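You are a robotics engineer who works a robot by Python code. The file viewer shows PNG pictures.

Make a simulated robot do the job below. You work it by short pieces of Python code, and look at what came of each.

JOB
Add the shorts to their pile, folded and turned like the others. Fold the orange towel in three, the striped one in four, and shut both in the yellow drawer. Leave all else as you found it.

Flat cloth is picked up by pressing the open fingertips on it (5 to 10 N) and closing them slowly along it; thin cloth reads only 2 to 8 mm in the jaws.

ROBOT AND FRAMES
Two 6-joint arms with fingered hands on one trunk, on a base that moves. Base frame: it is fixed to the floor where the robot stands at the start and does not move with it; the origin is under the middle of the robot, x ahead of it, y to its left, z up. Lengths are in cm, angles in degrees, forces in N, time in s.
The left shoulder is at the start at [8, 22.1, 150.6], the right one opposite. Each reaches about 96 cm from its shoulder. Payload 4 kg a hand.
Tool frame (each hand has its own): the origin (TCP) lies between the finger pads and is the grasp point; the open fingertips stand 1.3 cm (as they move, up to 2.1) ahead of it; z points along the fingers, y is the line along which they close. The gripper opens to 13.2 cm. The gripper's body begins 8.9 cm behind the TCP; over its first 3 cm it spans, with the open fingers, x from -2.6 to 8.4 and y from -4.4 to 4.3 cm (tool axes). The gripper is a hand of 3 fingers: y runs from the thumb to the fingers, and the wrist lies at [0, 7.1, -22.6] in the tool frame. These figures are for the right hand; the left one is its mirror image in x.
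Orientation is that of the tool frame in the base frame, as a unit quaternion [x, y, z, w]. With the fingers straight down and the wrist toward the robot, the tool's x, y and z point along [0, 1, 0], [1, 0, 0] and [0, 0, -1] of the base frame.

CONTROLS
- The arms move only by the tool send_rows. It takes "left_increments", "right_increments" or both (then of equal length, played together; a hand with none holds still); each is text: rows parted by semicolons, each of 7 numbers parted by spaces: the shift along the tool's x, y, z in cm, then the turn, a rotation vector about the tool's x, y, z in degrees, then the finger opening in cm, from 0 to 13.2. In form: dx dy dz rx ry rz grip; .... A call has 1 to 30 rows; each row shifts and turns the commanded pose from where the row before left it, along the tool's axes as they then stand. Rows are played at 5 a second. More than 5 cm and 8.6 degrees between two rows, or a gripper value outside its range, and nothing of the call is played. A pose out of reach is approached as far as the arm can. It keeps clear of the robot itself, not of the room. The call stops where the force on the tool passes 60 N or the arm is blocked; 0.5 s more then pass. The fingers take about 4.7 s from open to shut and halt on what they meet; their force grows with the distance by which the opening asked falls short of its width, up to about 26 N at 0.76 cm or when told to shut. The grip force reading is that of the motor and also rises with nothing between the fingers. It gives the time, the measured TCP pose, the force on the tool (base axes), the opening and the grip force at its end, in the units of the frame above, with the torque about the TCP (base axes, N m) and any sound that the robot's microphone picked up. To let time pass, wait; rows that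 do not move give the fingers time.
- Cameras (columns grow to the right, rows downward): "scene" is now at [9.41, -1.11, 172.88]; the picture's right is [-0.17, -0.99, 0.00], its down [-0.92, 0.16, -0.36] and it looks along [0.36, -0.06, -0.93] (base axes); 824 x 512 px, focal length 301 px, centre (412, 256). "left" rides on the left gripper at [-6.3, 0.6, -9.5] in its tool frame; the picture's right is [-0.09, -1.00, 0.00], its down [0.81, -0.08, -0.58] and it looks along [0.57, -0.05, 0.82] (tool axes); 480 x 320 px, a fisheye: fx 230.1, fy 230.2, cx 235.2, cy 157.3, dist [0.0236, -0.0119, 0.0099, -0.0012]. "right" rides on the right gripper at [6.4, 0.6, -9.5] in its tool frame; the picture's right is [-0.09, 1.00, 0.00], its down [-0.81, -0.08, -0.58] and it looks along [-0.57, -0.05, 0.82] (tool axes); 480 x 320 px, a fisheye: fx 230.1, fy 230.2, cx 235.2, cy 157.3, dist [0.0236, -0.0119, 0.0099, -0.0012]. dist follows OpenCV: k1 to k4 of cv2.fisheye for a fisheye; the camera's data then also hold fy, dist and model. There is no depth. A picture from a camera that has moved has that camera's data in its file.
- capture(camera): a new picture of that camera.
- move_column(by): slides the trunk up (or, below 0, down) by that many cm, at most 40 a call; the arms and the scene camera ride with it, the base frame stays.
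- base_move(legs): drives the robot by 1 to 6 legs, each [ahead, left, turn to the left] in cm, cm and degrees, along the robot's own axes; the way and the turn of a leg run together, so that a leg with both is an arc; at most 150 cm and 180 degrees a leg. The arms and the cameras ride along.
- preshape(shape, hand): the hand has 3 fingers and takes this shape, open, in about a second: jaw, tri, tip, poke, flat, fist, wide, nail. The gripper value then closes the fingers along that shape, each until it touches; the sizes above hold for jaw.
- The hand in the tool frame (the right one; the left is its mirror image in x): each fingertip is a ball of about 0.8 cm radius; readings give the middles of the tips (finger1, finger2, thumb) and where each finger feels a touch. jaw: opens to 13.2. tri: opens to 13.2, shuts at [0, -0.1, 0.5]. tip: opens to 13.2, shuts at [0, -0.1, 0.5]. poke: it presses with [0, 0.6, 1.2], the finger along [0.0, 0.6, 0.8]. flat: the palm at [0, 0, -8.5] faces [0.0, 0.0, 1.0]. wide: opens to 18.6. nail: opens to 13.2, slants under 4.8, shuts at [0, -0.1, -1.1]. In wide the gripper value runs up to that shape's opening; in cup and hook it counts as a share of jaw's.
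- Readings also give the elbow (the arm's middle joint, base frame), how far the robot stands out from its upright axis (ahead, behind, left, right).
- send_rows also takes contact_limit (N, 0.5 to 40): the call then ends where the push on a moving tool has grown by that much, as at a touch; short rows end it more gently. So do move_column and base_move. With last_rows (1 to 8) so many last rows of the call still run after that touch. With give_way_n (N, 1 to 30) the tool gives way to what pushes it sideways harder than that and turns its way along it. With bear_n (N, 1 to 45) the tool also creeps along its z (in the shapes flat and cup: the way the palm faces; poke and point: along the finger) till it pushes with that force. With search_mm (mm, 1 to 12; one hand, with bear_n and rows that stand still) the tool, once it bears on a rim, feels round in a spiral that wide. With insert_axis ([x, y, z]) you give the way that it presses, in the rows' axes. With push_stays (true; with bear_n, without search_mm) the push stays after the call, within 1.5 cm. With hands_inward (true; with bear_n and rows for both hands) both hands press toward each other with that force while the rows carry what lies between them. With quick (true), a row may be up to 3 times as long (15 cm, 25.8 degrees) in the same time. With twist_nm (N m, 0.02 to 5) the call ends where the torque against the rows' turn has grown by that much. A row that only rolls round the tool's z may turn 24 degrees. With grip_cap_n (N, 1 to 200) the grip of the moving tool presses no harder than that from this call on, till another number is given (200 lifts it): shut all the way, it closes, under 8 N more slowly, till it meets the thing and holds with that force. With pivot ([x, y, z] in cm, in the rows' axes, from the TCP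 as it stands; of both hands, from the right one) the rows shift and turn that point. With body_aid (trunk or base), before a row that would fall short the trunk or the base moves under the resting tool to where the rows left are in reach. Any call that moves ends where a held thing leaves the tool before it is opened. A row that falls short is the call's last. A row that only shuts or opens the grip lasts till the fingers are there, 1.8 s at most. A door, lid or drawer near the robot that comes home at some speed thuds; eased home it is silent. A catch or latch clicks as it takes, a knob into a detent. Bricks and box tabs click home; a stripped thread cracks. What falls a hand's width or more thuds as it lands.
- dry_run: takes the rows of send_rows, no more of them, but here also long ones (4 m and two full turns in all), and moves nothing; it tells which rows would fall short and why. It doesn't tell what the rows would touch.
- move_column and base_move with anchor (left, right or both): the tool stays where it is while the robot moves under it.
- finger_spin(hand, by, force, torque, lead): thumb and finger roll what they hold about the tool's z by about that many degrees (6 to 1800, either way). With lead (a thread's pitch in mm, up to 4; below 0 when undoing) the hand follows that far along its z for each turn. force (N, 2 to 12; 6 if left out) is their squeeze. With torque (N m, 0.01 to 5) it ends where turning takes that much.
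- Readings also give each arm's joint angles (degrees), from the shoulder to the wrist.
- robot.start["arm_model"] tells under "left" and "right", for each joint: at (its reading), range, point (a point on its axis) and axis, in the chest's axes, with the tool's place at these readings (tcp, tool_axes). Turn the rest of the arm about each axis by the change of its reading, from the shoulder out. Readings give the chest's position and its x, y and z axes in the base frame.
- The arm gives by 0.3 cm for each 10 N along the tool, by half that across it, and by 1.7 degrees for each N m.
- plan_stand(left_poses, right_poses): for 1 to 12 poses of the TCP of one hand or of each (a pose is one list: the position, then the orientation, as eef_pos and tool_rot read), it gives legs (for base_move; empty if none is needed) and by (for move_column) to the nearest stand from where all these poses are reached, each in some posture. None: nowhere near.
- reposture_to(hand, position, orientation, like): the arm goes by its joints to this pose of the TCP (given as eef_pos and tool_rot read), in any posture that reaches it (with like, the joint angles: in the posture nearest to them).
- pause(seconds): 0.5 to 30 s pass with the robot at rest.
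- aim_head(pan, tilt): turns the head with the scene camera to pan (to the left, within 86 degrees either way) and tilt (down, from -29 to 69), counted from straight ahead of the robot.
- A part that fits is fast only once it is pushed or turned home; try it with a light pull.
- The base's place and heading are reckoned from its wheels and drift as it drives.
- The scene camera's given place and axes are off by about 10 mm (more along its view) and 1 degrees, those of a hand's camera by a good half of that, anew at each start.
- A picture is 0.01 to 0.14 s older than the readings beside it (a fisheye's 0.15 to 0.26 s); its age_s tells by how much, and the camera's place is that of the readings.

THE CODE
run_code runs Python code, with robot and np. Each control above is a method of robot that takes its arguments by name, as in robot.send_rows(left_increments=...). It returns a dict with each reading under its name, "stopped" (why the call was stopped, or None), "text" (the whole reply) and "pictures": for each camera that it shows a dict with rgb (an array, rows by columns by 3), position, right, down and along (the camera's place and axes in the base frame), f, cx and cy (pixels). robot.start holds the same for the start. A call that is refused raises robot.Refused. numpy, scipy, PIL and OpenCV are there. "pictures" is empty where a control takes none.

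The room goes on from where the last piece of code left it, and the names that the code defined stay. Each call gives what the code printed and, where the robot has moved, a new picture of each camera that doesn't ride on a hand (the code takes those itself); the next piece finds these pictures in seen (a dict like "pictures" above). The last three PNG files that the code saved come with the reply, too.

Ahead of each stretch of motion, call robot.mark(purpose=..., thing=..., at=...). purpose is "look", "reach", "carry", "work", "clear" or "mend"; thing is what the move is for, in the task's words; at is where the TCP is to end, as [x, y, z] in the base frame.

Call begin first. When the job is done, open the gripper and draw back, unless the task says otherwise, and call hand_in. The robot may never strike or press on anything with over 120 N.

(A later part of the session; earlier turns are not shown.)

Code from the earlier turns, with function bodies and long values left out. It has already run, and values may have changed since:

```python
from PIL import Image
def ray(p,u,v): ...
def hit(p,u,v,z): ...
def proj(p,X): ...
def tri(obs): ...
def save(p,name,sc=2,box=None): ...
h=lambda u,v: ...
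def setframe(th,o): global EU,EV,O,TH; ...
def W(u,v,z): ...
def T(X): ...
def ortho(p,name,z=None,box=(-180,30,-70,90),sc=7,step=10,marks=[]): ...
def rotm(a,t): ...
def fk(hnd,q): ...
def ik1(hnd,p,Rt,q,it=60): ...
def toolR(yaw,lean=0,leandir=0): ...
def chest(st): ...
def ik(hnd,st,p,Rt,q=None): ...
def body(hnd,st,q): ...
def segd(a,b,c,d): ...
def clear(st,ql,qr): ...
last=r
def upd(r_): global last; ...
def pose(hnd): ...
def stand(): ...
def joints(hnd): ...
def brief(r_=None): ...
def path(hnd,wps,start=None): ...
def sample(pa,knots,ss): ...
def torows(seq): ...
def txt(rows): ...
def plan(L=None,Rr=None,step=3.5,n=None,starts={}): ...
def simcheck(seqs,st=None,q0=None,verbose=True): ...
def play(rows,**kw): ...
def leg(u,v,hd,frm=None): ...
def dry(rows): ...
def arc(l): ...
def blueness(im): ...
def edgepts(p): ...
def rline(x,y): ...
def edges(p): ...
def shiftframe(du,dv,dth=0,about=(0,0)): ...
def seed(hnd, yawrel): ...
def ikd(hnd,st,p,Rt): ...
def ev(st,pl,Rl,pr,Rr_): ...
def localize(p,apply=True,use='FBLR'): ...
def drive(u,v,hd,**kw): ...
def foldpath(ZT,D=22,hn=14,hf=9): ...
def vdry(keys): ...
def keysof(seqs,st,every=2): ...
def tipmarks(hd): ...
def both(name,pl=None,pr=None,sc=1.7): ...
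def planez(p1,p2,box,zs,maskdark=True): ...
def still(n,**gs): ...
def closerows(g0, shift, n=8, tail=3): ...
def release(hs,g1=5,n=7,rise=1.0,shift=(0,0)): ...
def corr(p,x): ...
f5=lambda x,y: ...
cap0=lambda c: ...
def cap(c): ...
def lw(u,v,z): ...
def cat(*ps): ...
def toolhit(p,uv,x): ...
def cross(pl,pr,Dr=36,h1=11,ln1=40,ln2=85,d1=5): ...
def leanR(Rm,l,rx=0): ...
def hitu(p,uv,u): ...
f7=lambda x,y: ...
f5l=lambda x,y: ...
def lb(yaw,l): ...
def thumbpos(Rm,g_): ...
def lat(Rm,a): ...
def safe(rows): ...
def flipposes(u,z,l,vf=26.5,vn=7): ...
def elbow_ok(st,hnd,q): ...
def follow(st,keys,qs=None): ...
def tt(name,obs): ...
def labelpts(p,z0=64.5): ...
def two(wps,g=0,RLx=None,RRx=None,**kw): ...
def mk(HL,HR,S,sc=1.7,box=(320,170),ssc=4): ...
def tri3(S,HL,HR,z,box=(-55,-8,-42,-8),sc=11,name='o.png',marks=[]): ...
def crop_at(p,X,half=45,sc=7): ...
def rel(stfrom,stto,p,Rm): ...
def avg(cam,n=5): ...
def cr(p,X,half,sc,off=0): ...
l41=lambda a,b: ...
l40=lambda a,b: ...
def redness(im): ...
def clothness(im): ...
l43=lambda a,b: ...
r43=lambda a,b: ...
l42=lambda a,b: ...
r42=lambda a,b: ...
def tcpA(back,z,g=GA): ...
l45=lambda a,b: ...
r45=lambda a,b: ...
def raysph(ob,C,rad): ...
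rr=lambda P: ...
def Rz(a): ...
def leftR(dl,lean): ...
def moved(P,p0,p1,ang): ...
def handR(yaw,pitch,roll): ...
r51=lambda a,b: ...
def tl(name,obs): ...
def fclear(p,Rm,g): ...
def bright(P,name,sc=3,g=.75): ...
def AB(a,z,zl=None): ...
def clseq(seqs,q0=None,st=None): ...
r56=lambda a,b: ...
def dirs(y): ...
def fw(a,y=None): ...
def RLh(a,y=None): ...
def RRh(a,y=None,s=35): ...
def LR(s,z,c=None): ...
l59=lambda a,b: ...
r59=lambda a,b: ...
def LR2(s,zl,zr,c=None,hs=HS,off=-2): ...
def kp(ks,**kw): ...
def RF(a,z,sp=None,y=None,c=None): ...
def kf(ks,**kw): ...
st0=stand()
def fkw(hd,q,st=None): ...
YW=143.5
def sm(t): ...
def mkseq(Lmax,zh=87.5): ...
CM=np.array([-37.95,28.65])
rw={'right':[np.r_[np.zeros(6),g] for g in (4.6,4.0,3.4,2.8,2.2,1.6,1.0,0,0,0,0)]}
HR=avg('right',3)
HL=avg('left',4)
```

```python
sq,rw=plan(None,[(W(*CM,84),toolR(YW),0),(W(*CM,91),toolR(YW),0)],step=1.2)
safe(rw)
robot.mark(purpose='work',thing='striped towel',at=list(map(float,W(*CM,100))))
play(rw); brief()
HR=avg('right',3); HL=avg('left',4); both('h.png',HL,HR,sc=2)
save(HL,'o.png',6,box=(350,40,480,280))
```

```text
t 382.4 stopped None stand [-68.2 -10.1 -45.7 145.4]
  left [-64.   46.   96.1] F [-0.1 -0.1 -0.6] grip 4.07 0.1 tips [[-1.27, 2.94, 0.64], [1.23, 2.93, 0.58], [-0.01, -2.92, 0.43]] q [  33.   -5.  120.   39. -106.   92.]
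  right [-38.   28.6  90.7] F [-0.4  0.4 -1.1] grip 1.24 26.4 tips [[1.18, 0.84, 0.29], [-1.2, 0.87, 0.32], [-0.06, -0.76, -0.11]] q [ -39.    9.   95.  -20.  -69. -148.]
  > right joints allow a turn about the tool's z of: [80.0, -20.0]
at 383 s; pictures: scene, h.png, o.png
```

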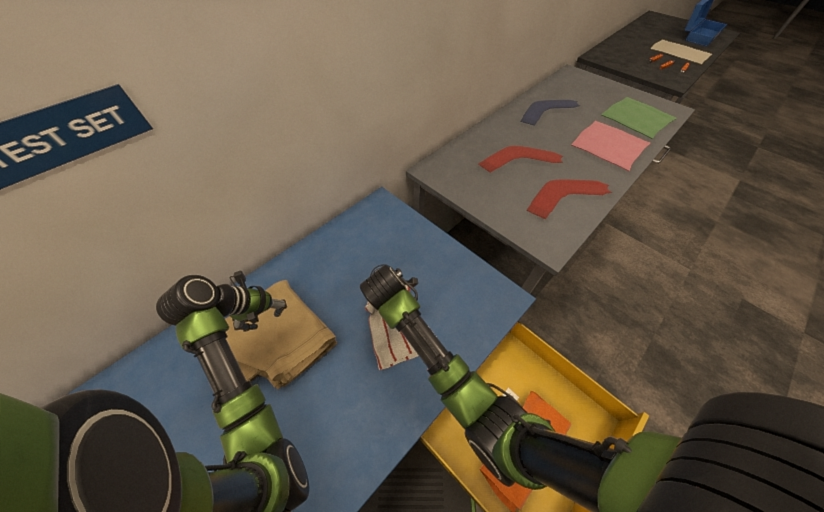

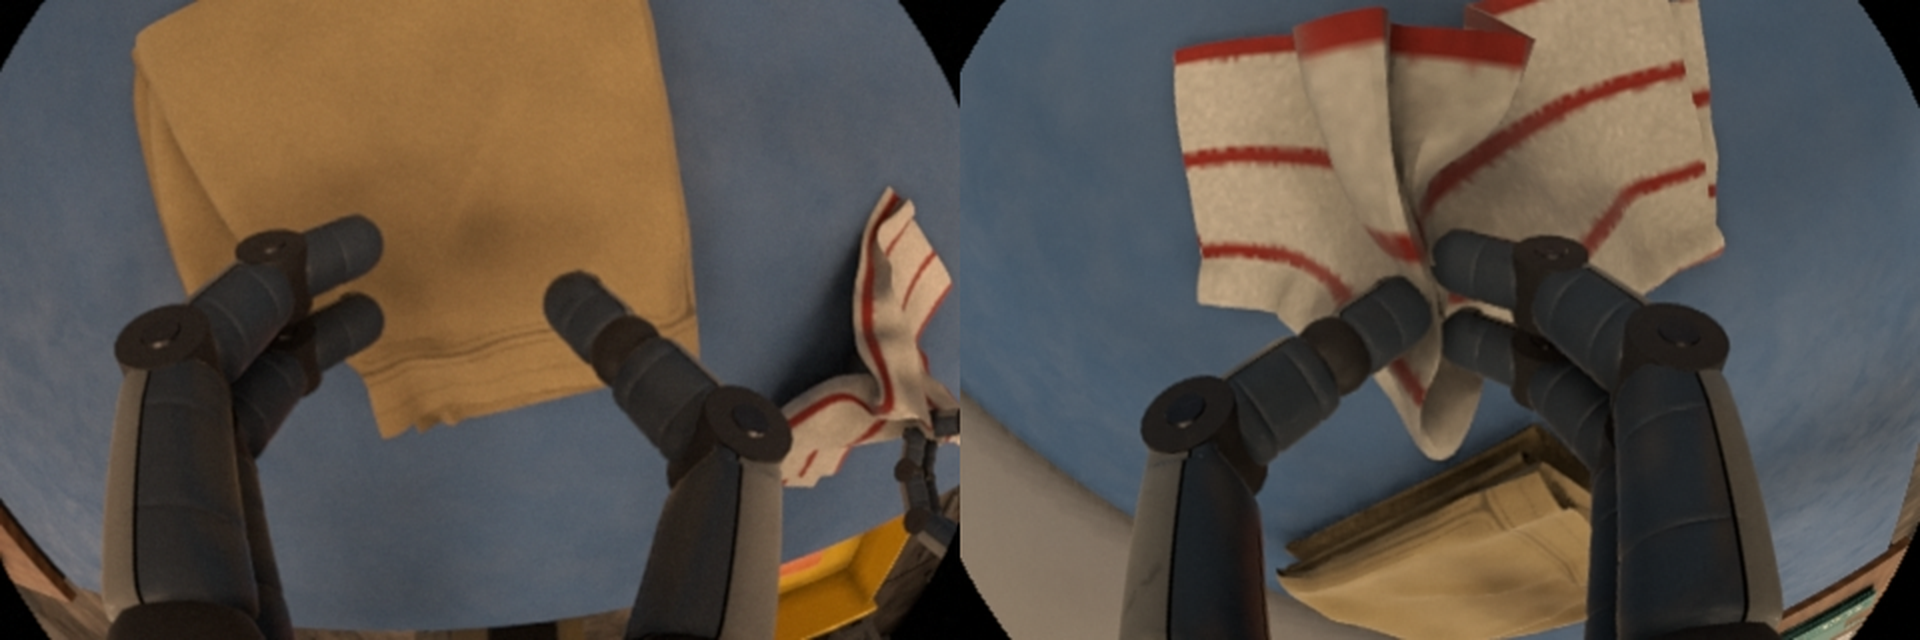

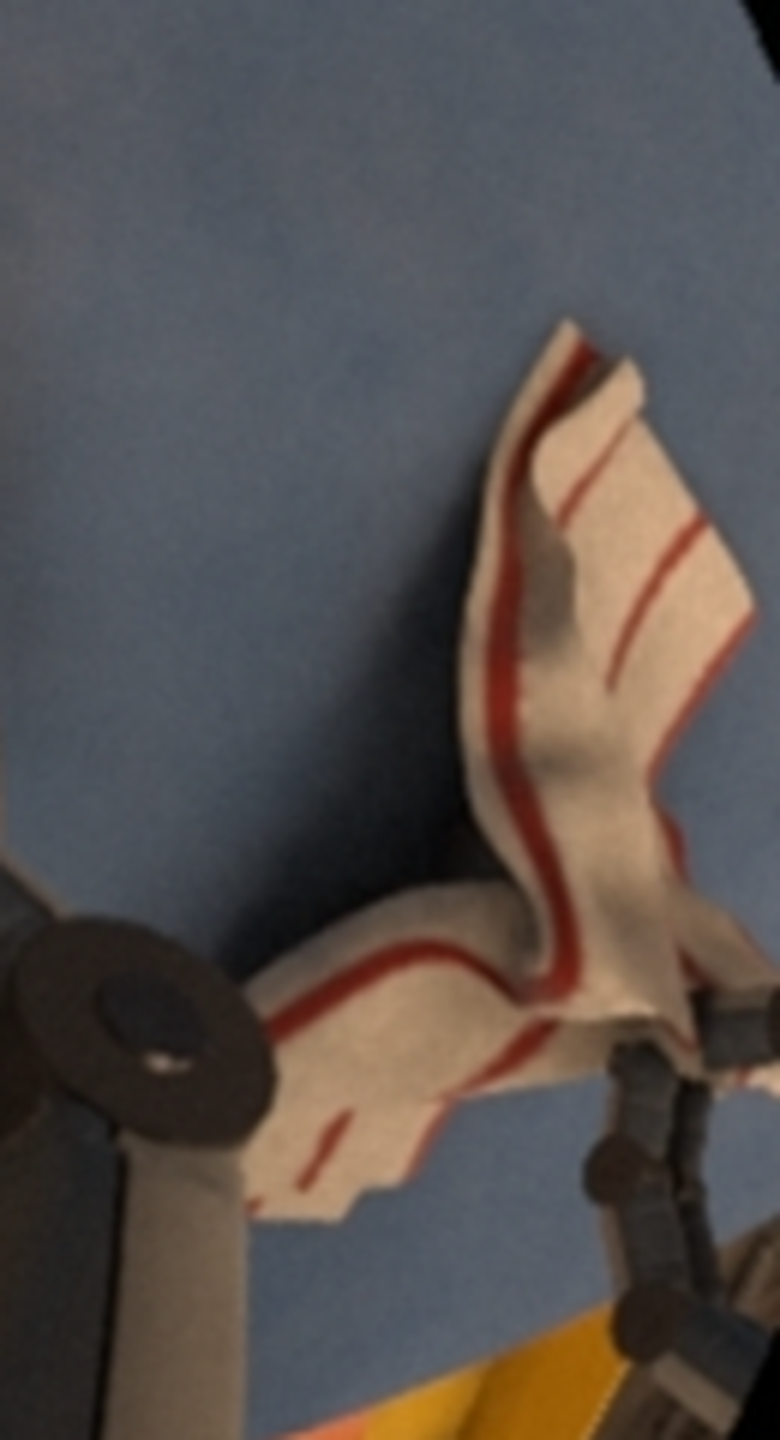

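```python
sq,rw=plan(None,[(W(*CM,100.5),toolR(YW),0)],step=1.5)
safe(rw)
play(rw); brief()
HR=avg('right',3); HL=avg('left',4); both('h.png',HL,HR,sc=2)
save(HL,'o.png',6,box=(350,80,480,320))
S=avg('scene',3); save(S,'s.png',7,box=(340,250,460,390))
```

```text
t 384.8 stopped None stand [-68.2 -10.1 -45.7 145.4]
  left [-64.   46.   96.1] F [-0.1 -0.1 -0.6] grip 4.07 0.1 tips [[-1.27, 2.94, 0.64], [1.23, 2.93, 0.58], [-0.01, -2.92, 0.43]] q [  33.   -5.  120.   39. -106.   92.]
  right [-37.9  28.6 100.4] F [-0.4  0.2 -0.5] grip 1.24 25.8 tips [[1.18, 0.84, 0.29], [-1.2, 0.87, 0.32], [-0.06, -0.76, -0.11]] q [ -39.   13.  107.  -19.  -84. -154.]
  > right joints allow a turn about the tool's z of: [60.0, -10.0]
at 386 s; pictures: scene, h.png, o.png, s.png
```

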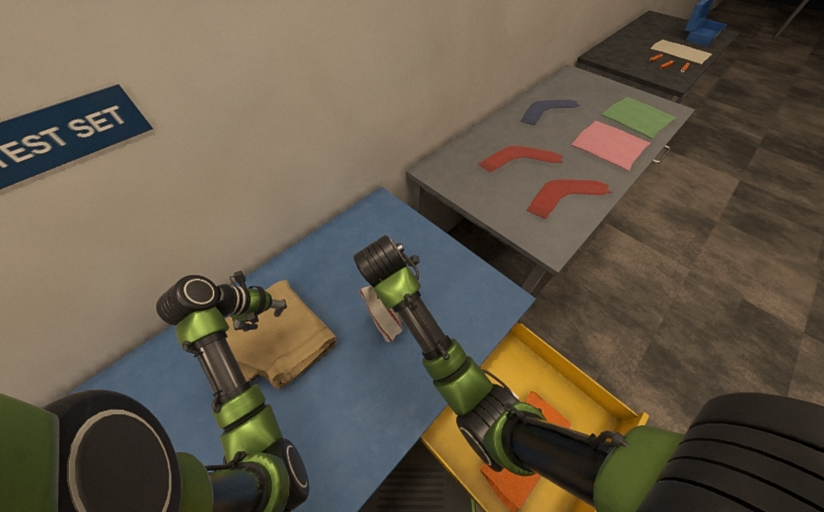

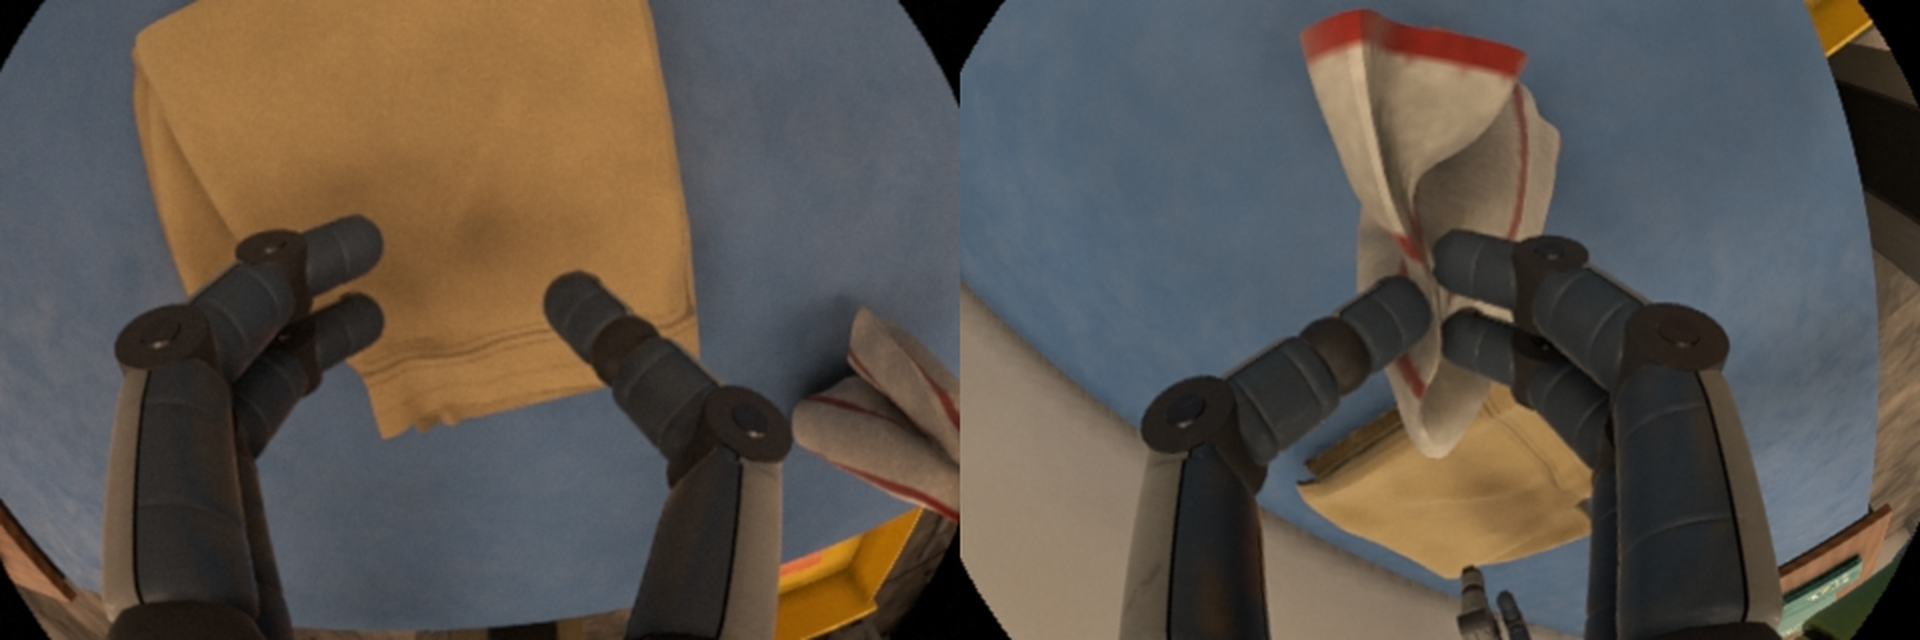

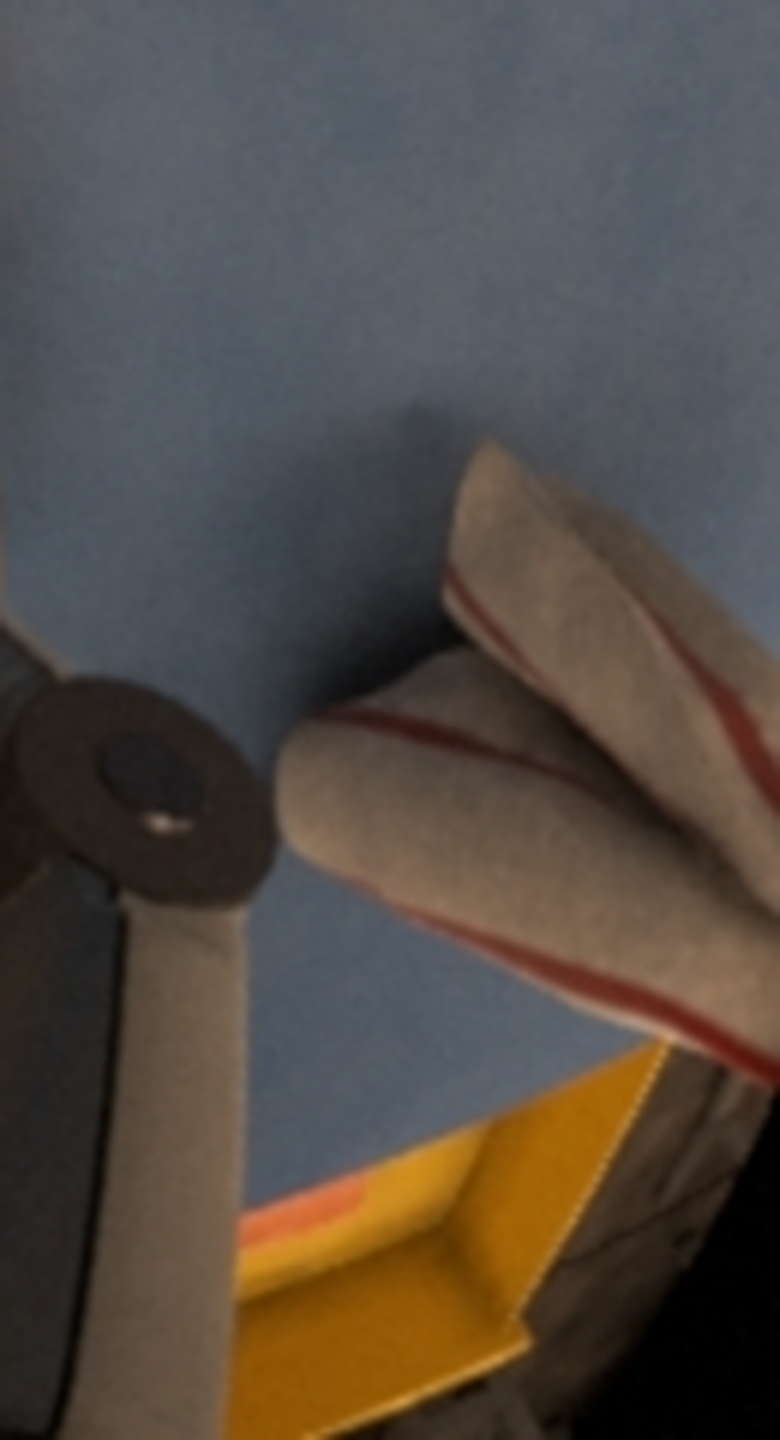

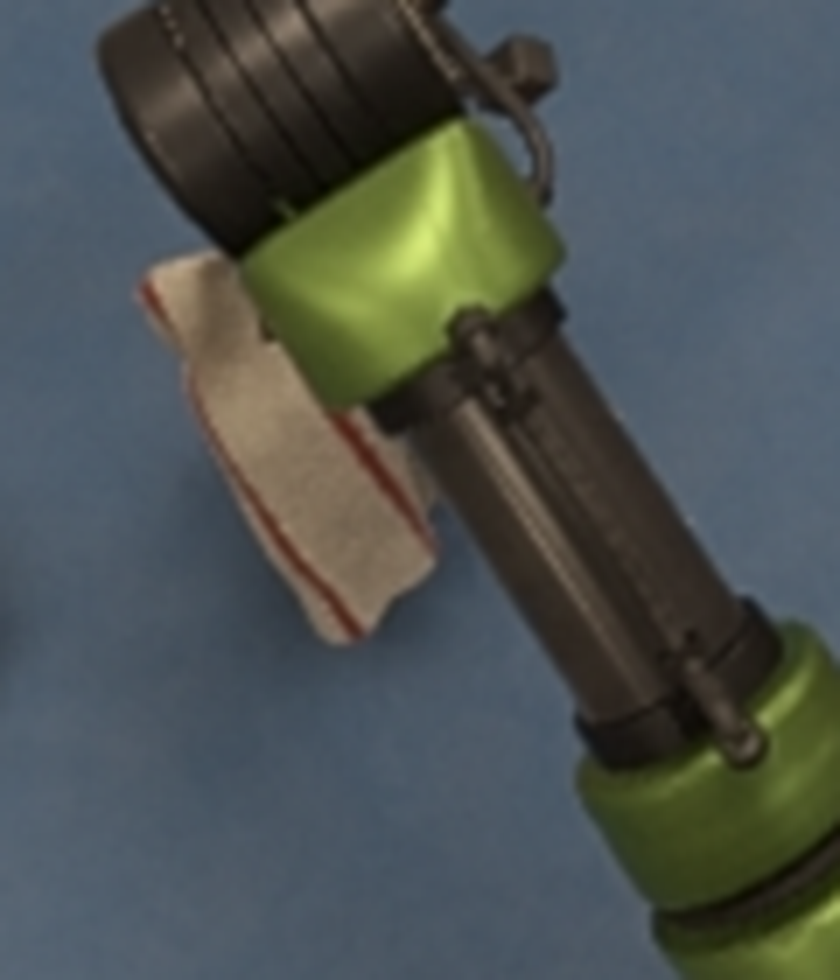

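```python
S=avg('scene',4)
a=ortho(S,'/tmp/a.png',z=65.5,box=(-62,0,-48,12),sc=14,step=5); b=ortho(S,'/tmp/b.png',z=80.05,box=(-62,4,-48,12),sc=14,step=5)
Image.fromarray(np.hstack([np.array(Image.open('/tmp/a.png')),np.array(Image.open('/tmp/b.png'))])).save('o.png')
print(np.round(T(np.array(S['position'])),1))
for P in ((-30,10,100.5),(-24,-8.5,100.5),(-21,-8.5,92),(-21,-8.5,83),(-30,-8.5,75),(-39,-8.5,67.5),(-43,-8.5,67.5)):
    q,e=ikd('right',st0,W(*P),toolR(90)); print(P,np.round(q),e,[np.round(T(b_[1]),0) for b_ in body('right',st0,q)[:2]])
```

```text
[-60.   -2.3 168.5]
(-30, 10, 100.5) [ -27.   -4.  126.  -39. -104. -124.] 0.0 [array([-47., -19., 108.]), array([-37.,  10., 123.])]
(-24, -8.5, 100.5) [   8.  -24.  143.  -23.  -86. -149.] 0.0 [array([-56., -27., 110.]), array([-31.,  -8., 123.])]
(-21, -8.5, 92) [  12.  -24.  128.  -21.  -71. -147.] 0.0 [array([-57., -27., 110.]), array([-28.,  -8., 115.])]
(-21, -8.5, 83) [  12.  -24.  113.  -24.  -57. -141.] 0.0 [array([-57., -27., 110.]), array([-28.,  -8., 106.])]
(-30, -8.5, 75) [  -6.  -31.  104.  -39.  -52. -111.] 0.0 [array([-57., -33., 111.]), array([-37.,  -8.,  98.])]
(-39, -8.5, 67.5) [-41. -30.  89. -46. -64. -72.] 0.0 [array([-48., -36., 111.]), array([-46.,  -8.,  90.])]
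(-43, -8.5, 67.5) [-60. -29.  88. -40. -75. -60.] 0.0 [array([-44., -35., 111.]), array([-50.,  -9.,  90.])]
at 386 s; pictures: a.png, b.png, o.png
```

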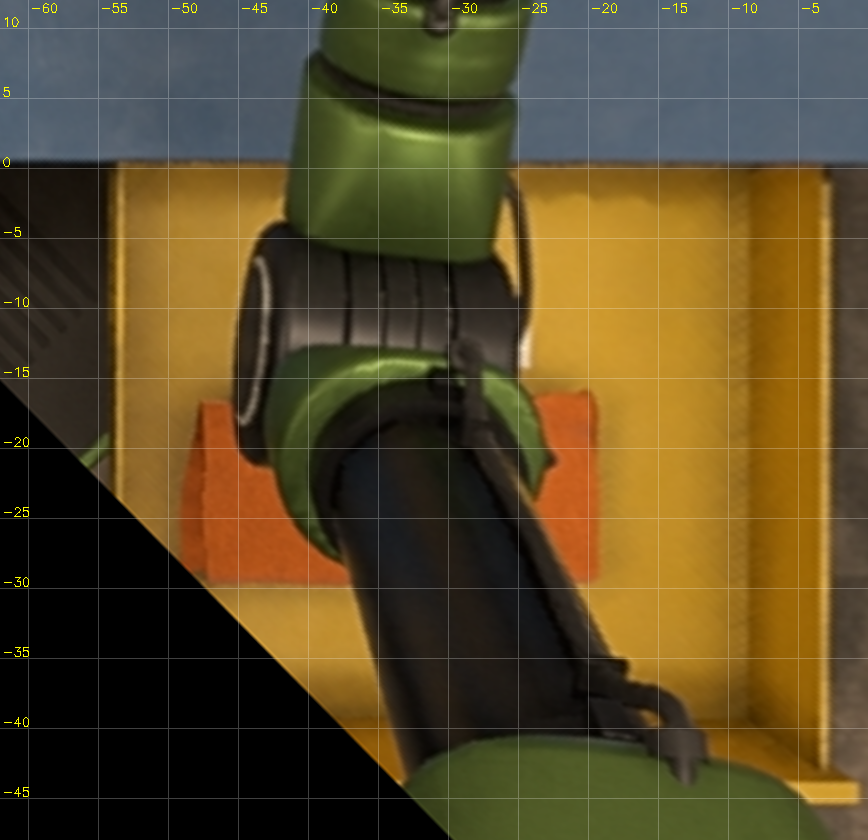

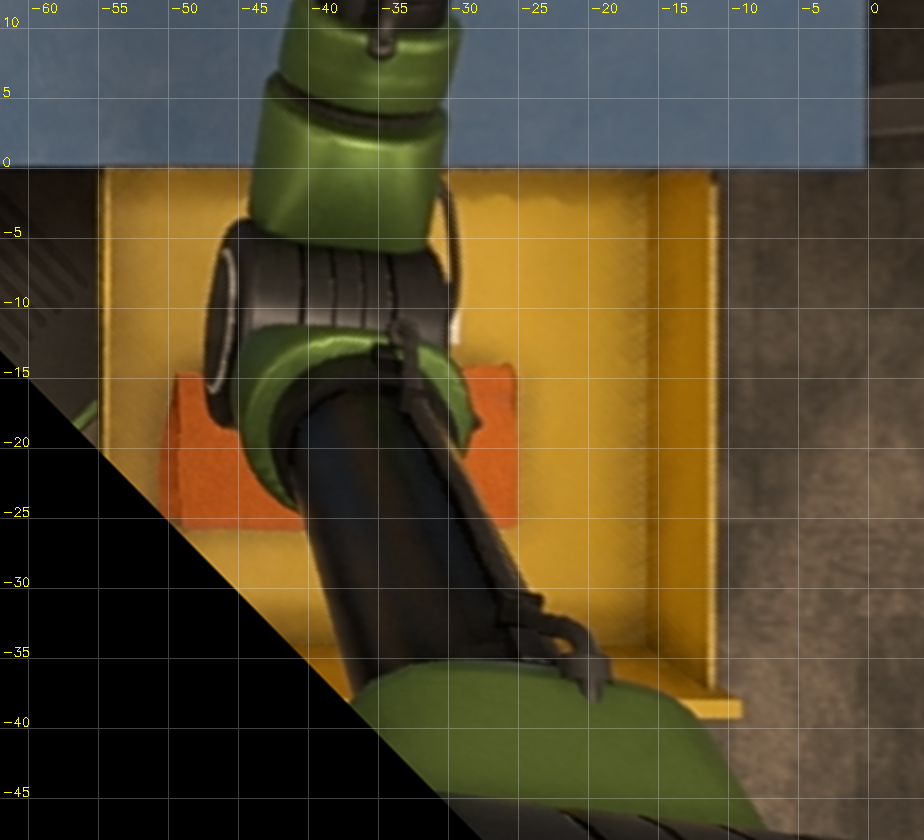

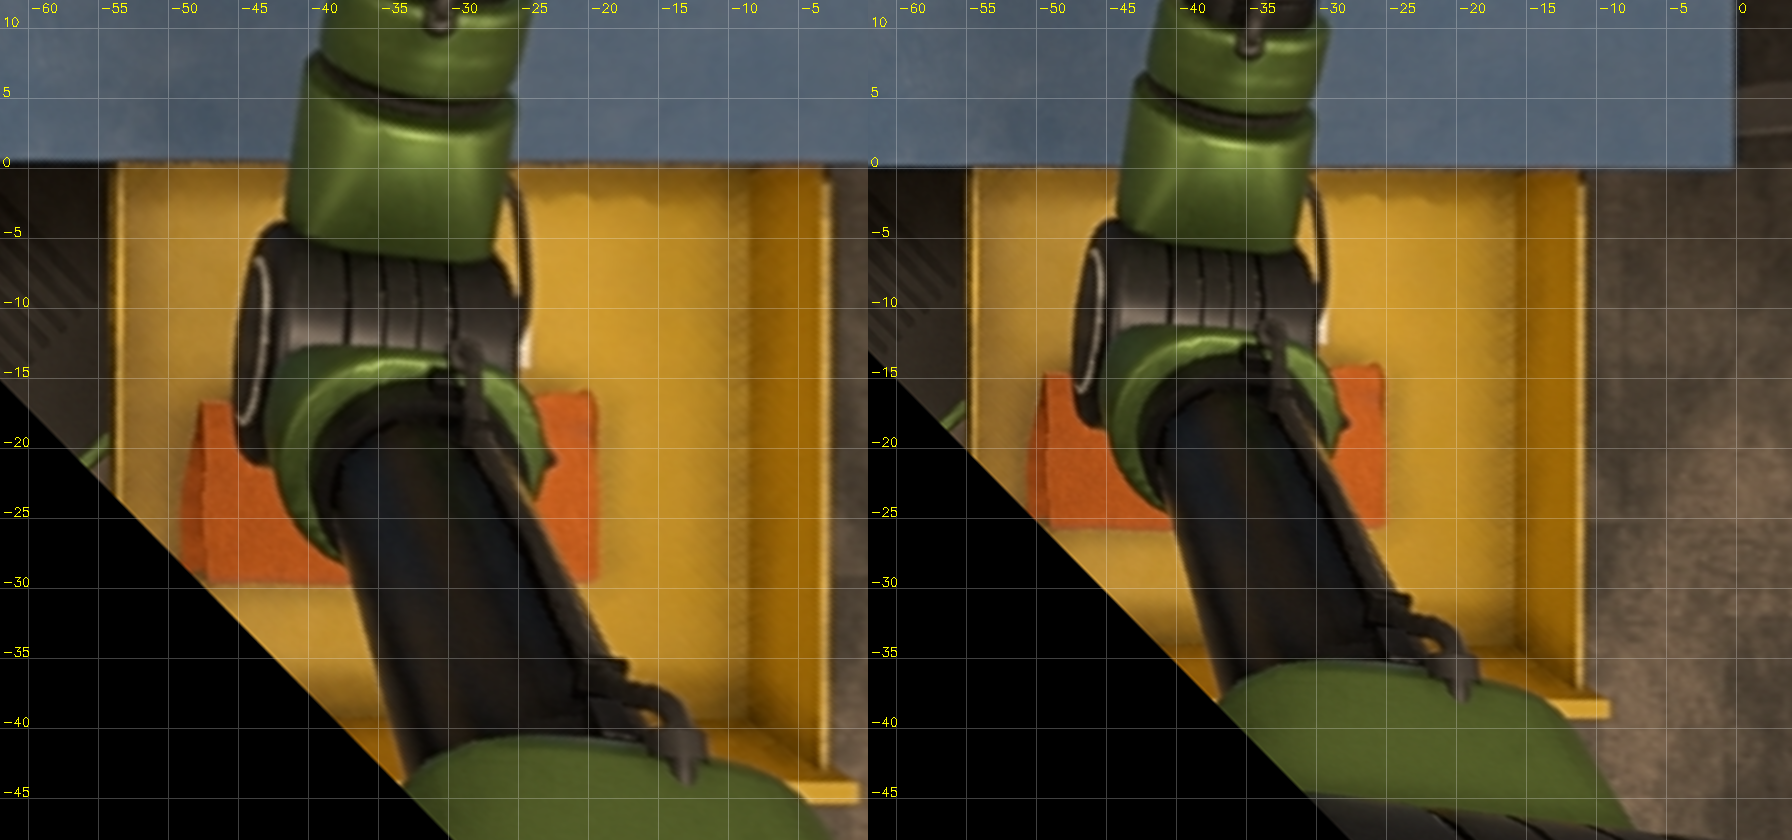

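```python
VT=-8.4
wA=[(W(-39,12,101),toolR(120),0),(W(-41,-4,100.5),toolR(96,4,-10),0),(W(-42.5,VT-0.6,96),toolR(90),0),(W(-43.5,VT,87),toolR(90),0)]
sqA,rwA=plan(None,wA,step=2.6)
simcheck(sqA); dry(rwA)
for i in range(0,len(sqA['right']),2): 
    q,e=ikd('right',st0,*sqA['right'][i][:2]); print(np.round(T(sqA['right'][i][0]),1),np.round(q),round(e,1))
```

```text
sim: n 20 err 2.3 clear 20.9 elbowz 107.8 jump 7 {'left': array([  33.,   -5.,  120.,   39., -106.,   92.]), 'right': array([-61., -41., 129., -39., -98., -77.])}
dry: right hand would fall short: row 13, 14 (row 13: joint 3 at its end (1 is at the shoulder); short by 2.5 cm and 4.0 degrees; another posture of the arm reaches the last pose; with body_aid the robot looks for a place from which the rows are in reach)
[-37.9  28.6 100.4] [ -39.   13.  106.  -19.  -83. -154.] 0.0
[-38.1  25.4 100.6] [ -40.    9.  112.  -22.  -86. -151.] 0.0
[-38.4  20.1 100.9] [ -40.    2.  120.  -26.  -91. -145.] 0.0
[-38.7  14.9 101. ] [ -41.   -4.  128.  -30.  -95. -139.] 0.0
[-39.2   9.5 101. ] [ -42.  -12.  135.  -34.  -98. -132.] 0.0
[-39.8   4.  100.9] [ -44.  -21.  142.  -38. -100. -123.] 0.0
[-40.5  -1.3 100.7] [ -47.  -30.  146.  -41. -102. -112.] 0.7
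[-41.5  -6.   99.7] [ -53.  -39.  146.  -43. -105. -100.] 2.3
[-42.5  -9.   95.5] [ -58.  -43.  144.  -41. -106.  -88.] 0.0
[-42.9  -9.   90.6] [ -59.  -42.  135.  -39. -101.  -81.] 0.0
[-43.5  -8.4  87. ] [-62. -41. 129. -39. -99. -77.] 0.0
at 386 s; pictures: scene
```

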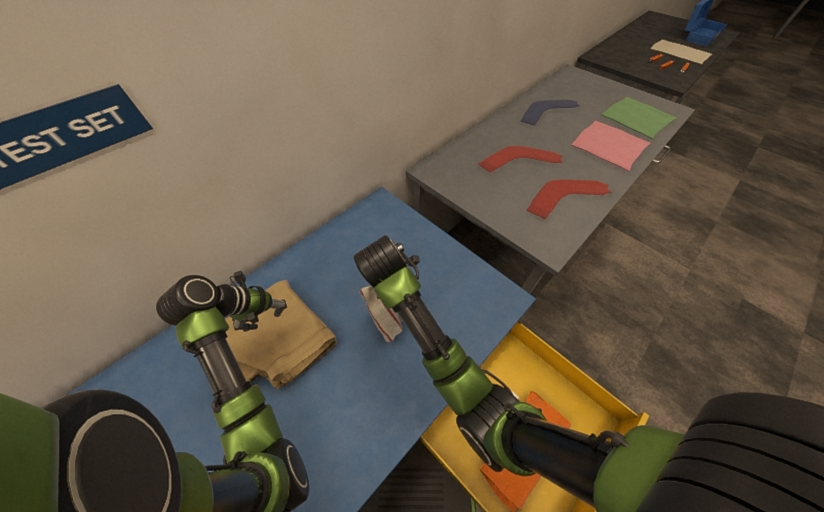

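```python
wA=[(W(-30,12,101),toolR(120),0),(W(-22.5,-3,100.3),toolR(96),0),(W(-19.5,VT-0.8,96),toolR(90),0),(W(-18.5,VT,87),toolR(90),0)]
sqA,rwA=plan(None,wA,step=2.5)
simcheck(sqA); safe(rwA)
robot.mark(purpose='carry',thing='striped towel',at=list(map(float,W(-39,VT,67.6))))
play(rwA); brief()
HR=avg('right',3); save(HR,'h.png',3)
S=avg('scene',3); save(S,'s.png',5,box=(420,300,640,480))
```

```text
sim: n 22 err 0.0 clear 22.2 elbowz 107.8 jump 6 {'left': array([  33.,   -5.,  120.,   39., -106.,   92.]), 'right': array([  15.,  -21.,  118.,  -21.,  -63., -147.])}
t 390.4 stopped None stand [-68.1 -10.3 -45.7 145.4]
  left [-64.   46.   96.1] F [-0.4 -0.1 -0.8] grip 4.07 0.1 tips [[-1.27, 2.94, 0.64], [1.23, 2.93, 0.58], [-0.01, -2.92, 0.43]] q [  33.   -4.  119.   39. -106.   92.]
  right [-18.4  -8.3  86.8] F [-0.5 -0.4 -0.5] grip 1.24 26.8 tips [[1.18, 0.84, 0.29], [-1.2, 0.87, 0.32], [-0.03, -0.7, 0.05]] q [  15.  -20.  118.  -20.  -63. -147.]
  > right joints allow a turn about the tool's z of: [80.0, -10.0]
at 391 s; pictures: scene, h.png, s.png
```

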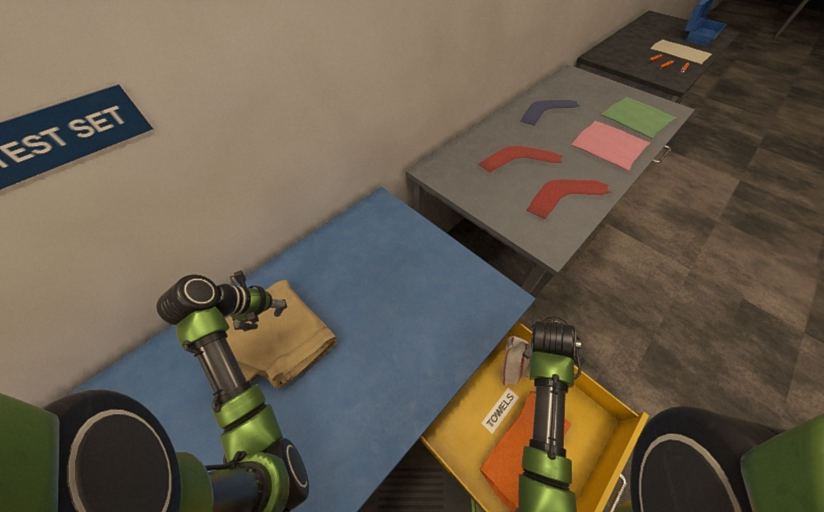

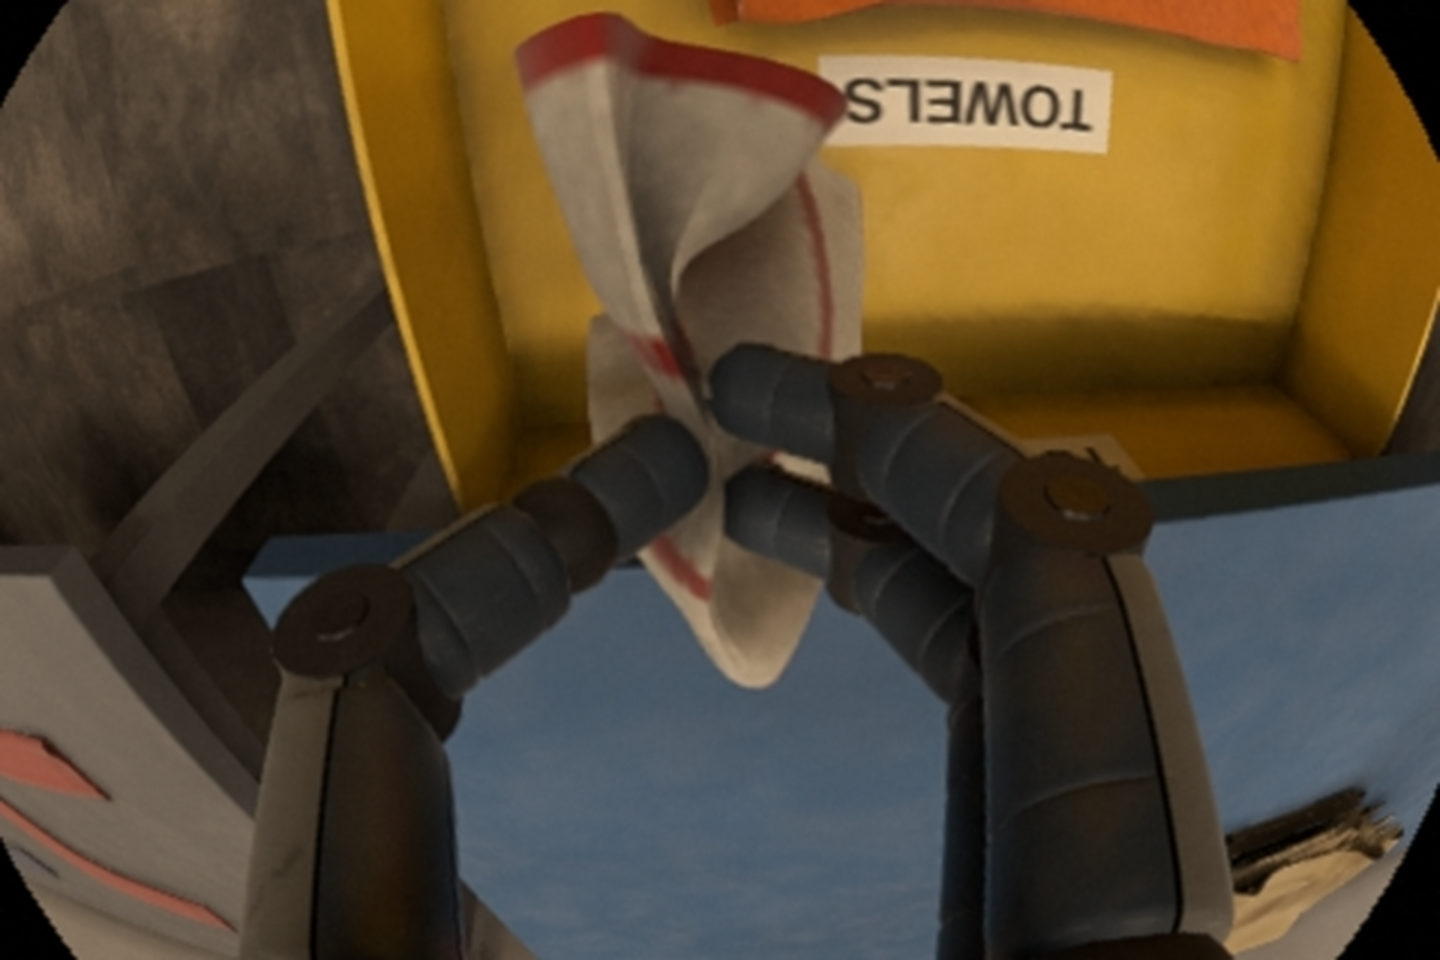

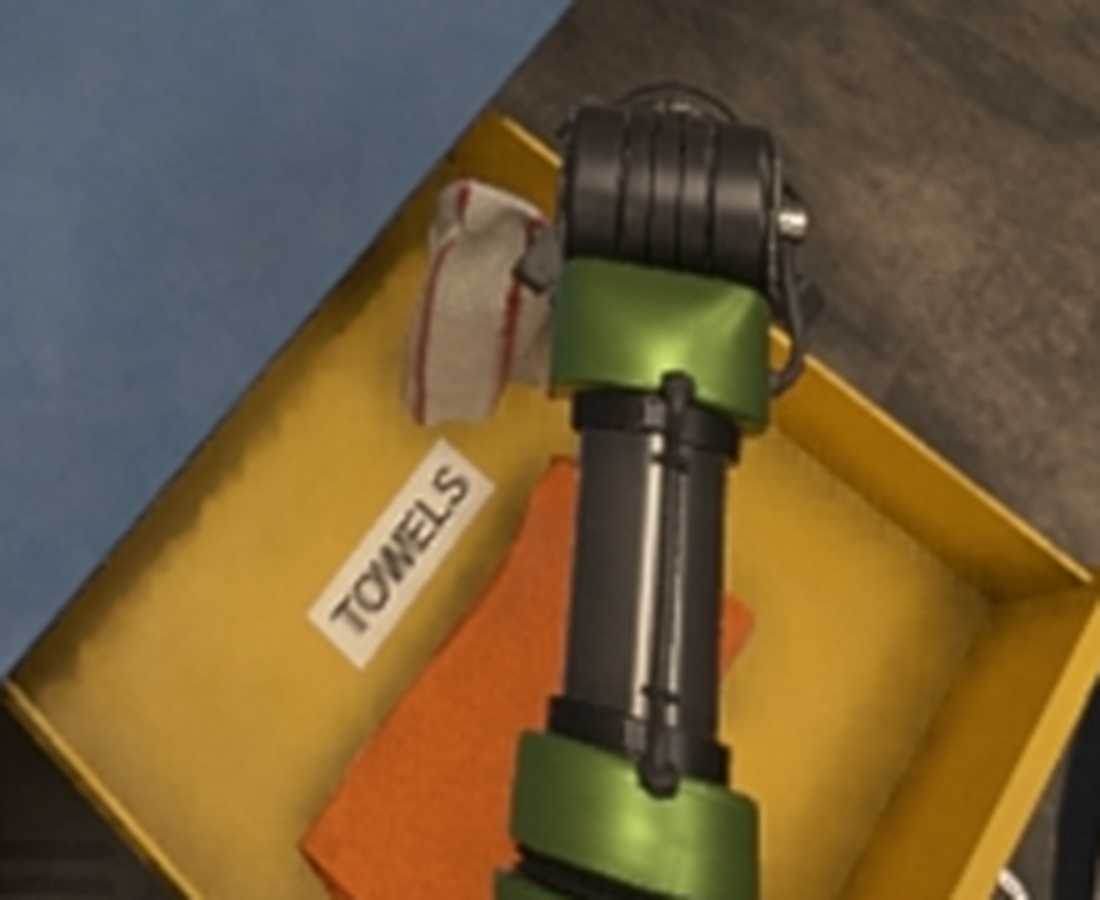

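```python
wB=[(W(-19.3,VT,83.6),toolR(90),0),(W(-23.5,VT,81.6),toolR(90),0),(W(-30,VT+0.3,76.8),toolR(90,4,-90),0)]
sqB,rwB=plan(None,wB,step=1.4)
simcheck(sqB); safe(rwB)
play(rwB); brief()
HR=avg('right',3); save(HR,'h.png',3)
S=avg('scene',3); save(S,'s.png',5,box=(420,300,640,480))
```

```text
sim: n 13 err 0.0 clear 29.3 elbowz 108.9 jump 6 {'left': array([  33.,   -4.,  119.,   39., -106.,   92.]), 'right': array([ -11.,  -32.,  106.,  -44.,  -55., -104.])}
t 394.4 stopped None stand [-68.2 -10.3 -45.7 145.4]
  left [-64.   46.   96.1] F [-0.2 -0.1 -0.7] grip 4.07 0.1 tips [[-1.27, 2.94, 0.64], [1.23, 2.93, 0.58], [-0.01, -2.92, 0.43]] q [  33.   -4.  119.   39. -106.   92.]
  right [-30.   -8.1  76.8] F [ 0.8 -0.2  0. ] grip 1.24 25.5 tips [[1.18, 0.84, 0.29], [-1.2, 0.87, 0.32], [-0.03, -0.7, 0.05]] q [ -12.  -32.  107.  -45.  -55. -104.]
  > right joints allow a turn about the tool's z of: [110.0, -30.0]
at 395 s; pictures: scene, h.png, s.png
```

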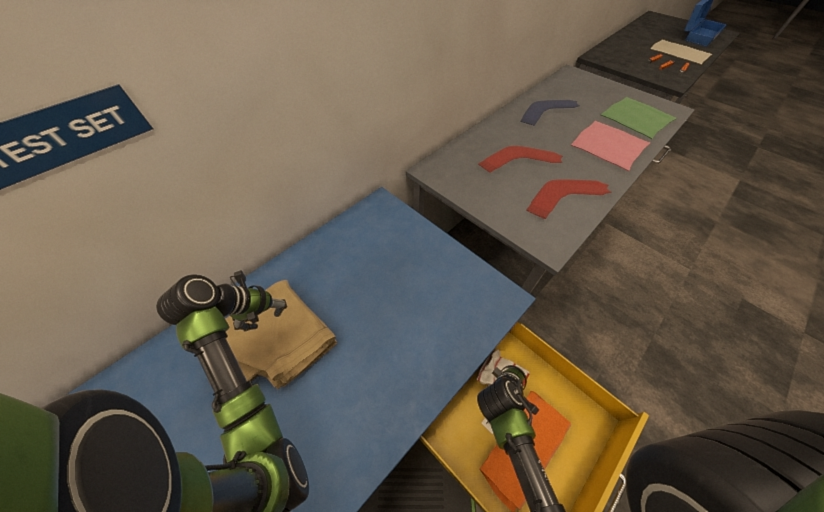

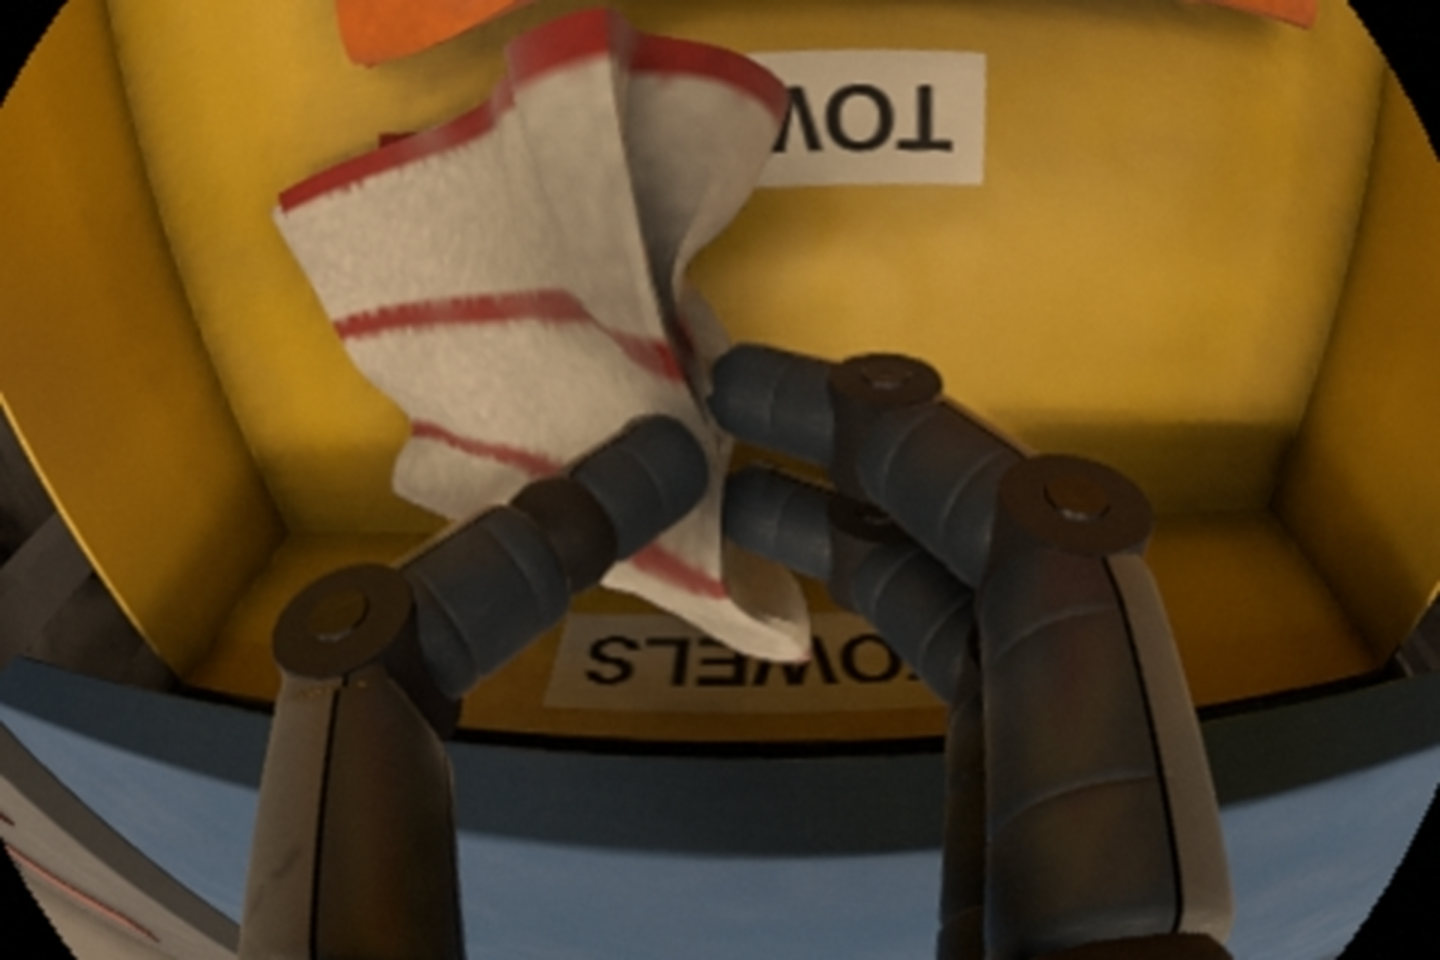

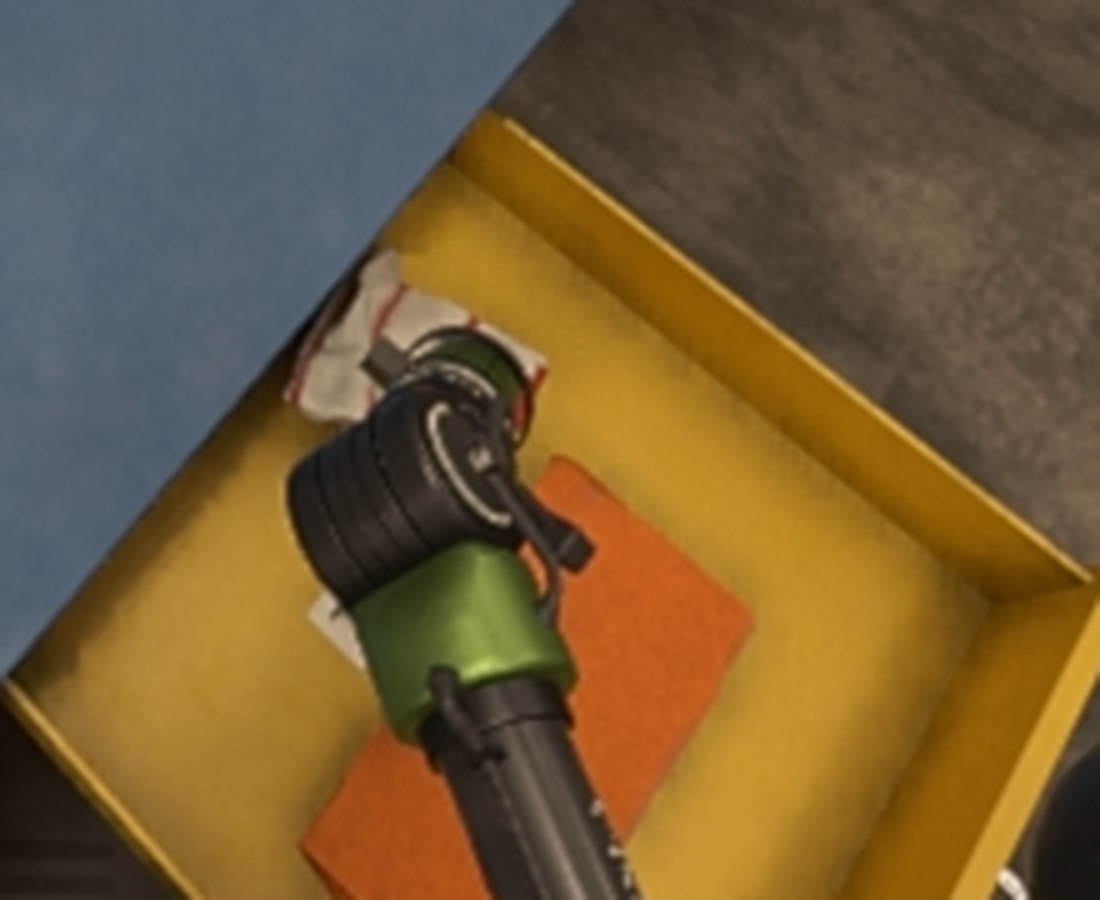

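```python
wC=[(W(-35,VT+0.6,72.0),toolR(90,8,-90),0),(W(-38.3,VT+0.8,68.9),toolR(90,10,-90),0),(W(-40.3,VT+0.8,67.7),toolR(90,10,-90),0)]
sqC,rwC=plan(None,wC,step=1.3)
simcheck(sqC); safe(rwC)
play(rwC,contact_limit=8); brief()
HR=avg('right',3); save(HR,'h.png',3)
S=avg('scene',3); save(S,'s.png',5,box=(420,300,640,480))
```

```text
sim: n 12 err 0.0 clear 26.1 elbowz 110.2 jump 6 {'left': array([  33.,   -4.,  119.,   39., -106.,   92.]), 'right': array([-63., -26.,  84., -48., -81., -55.])}
t 401.4 stopped None stand [-68.2 -10.3 -45.7 145.4]
  left [-64.   46.   96.1] F [-0.3 -0.1 -0.6] grip 4.07 0.1 tips [[-1.27, 2.94, 0.64], [1.23, 2.93, 0.58], [-0.01, -2.92, 0.43]] q [  33.   -4.  119.   39. -106.   92.]
  right [-40.4  -7.5  67.7] F [ 0.1 -0.7 -0.2] grip 1.24 26.0 tips [[1.18, 0.84, 0.29], [-1.2, 0.87, 0.32], [-0.03, -0.7, 0.05]] q [-63. -26.  84. -48. -82. -55.]
  > right joints allow a turn about the tool's z of: [260.0, -70.0]
at 401 s; pictures: scene, h.png, s.png
```

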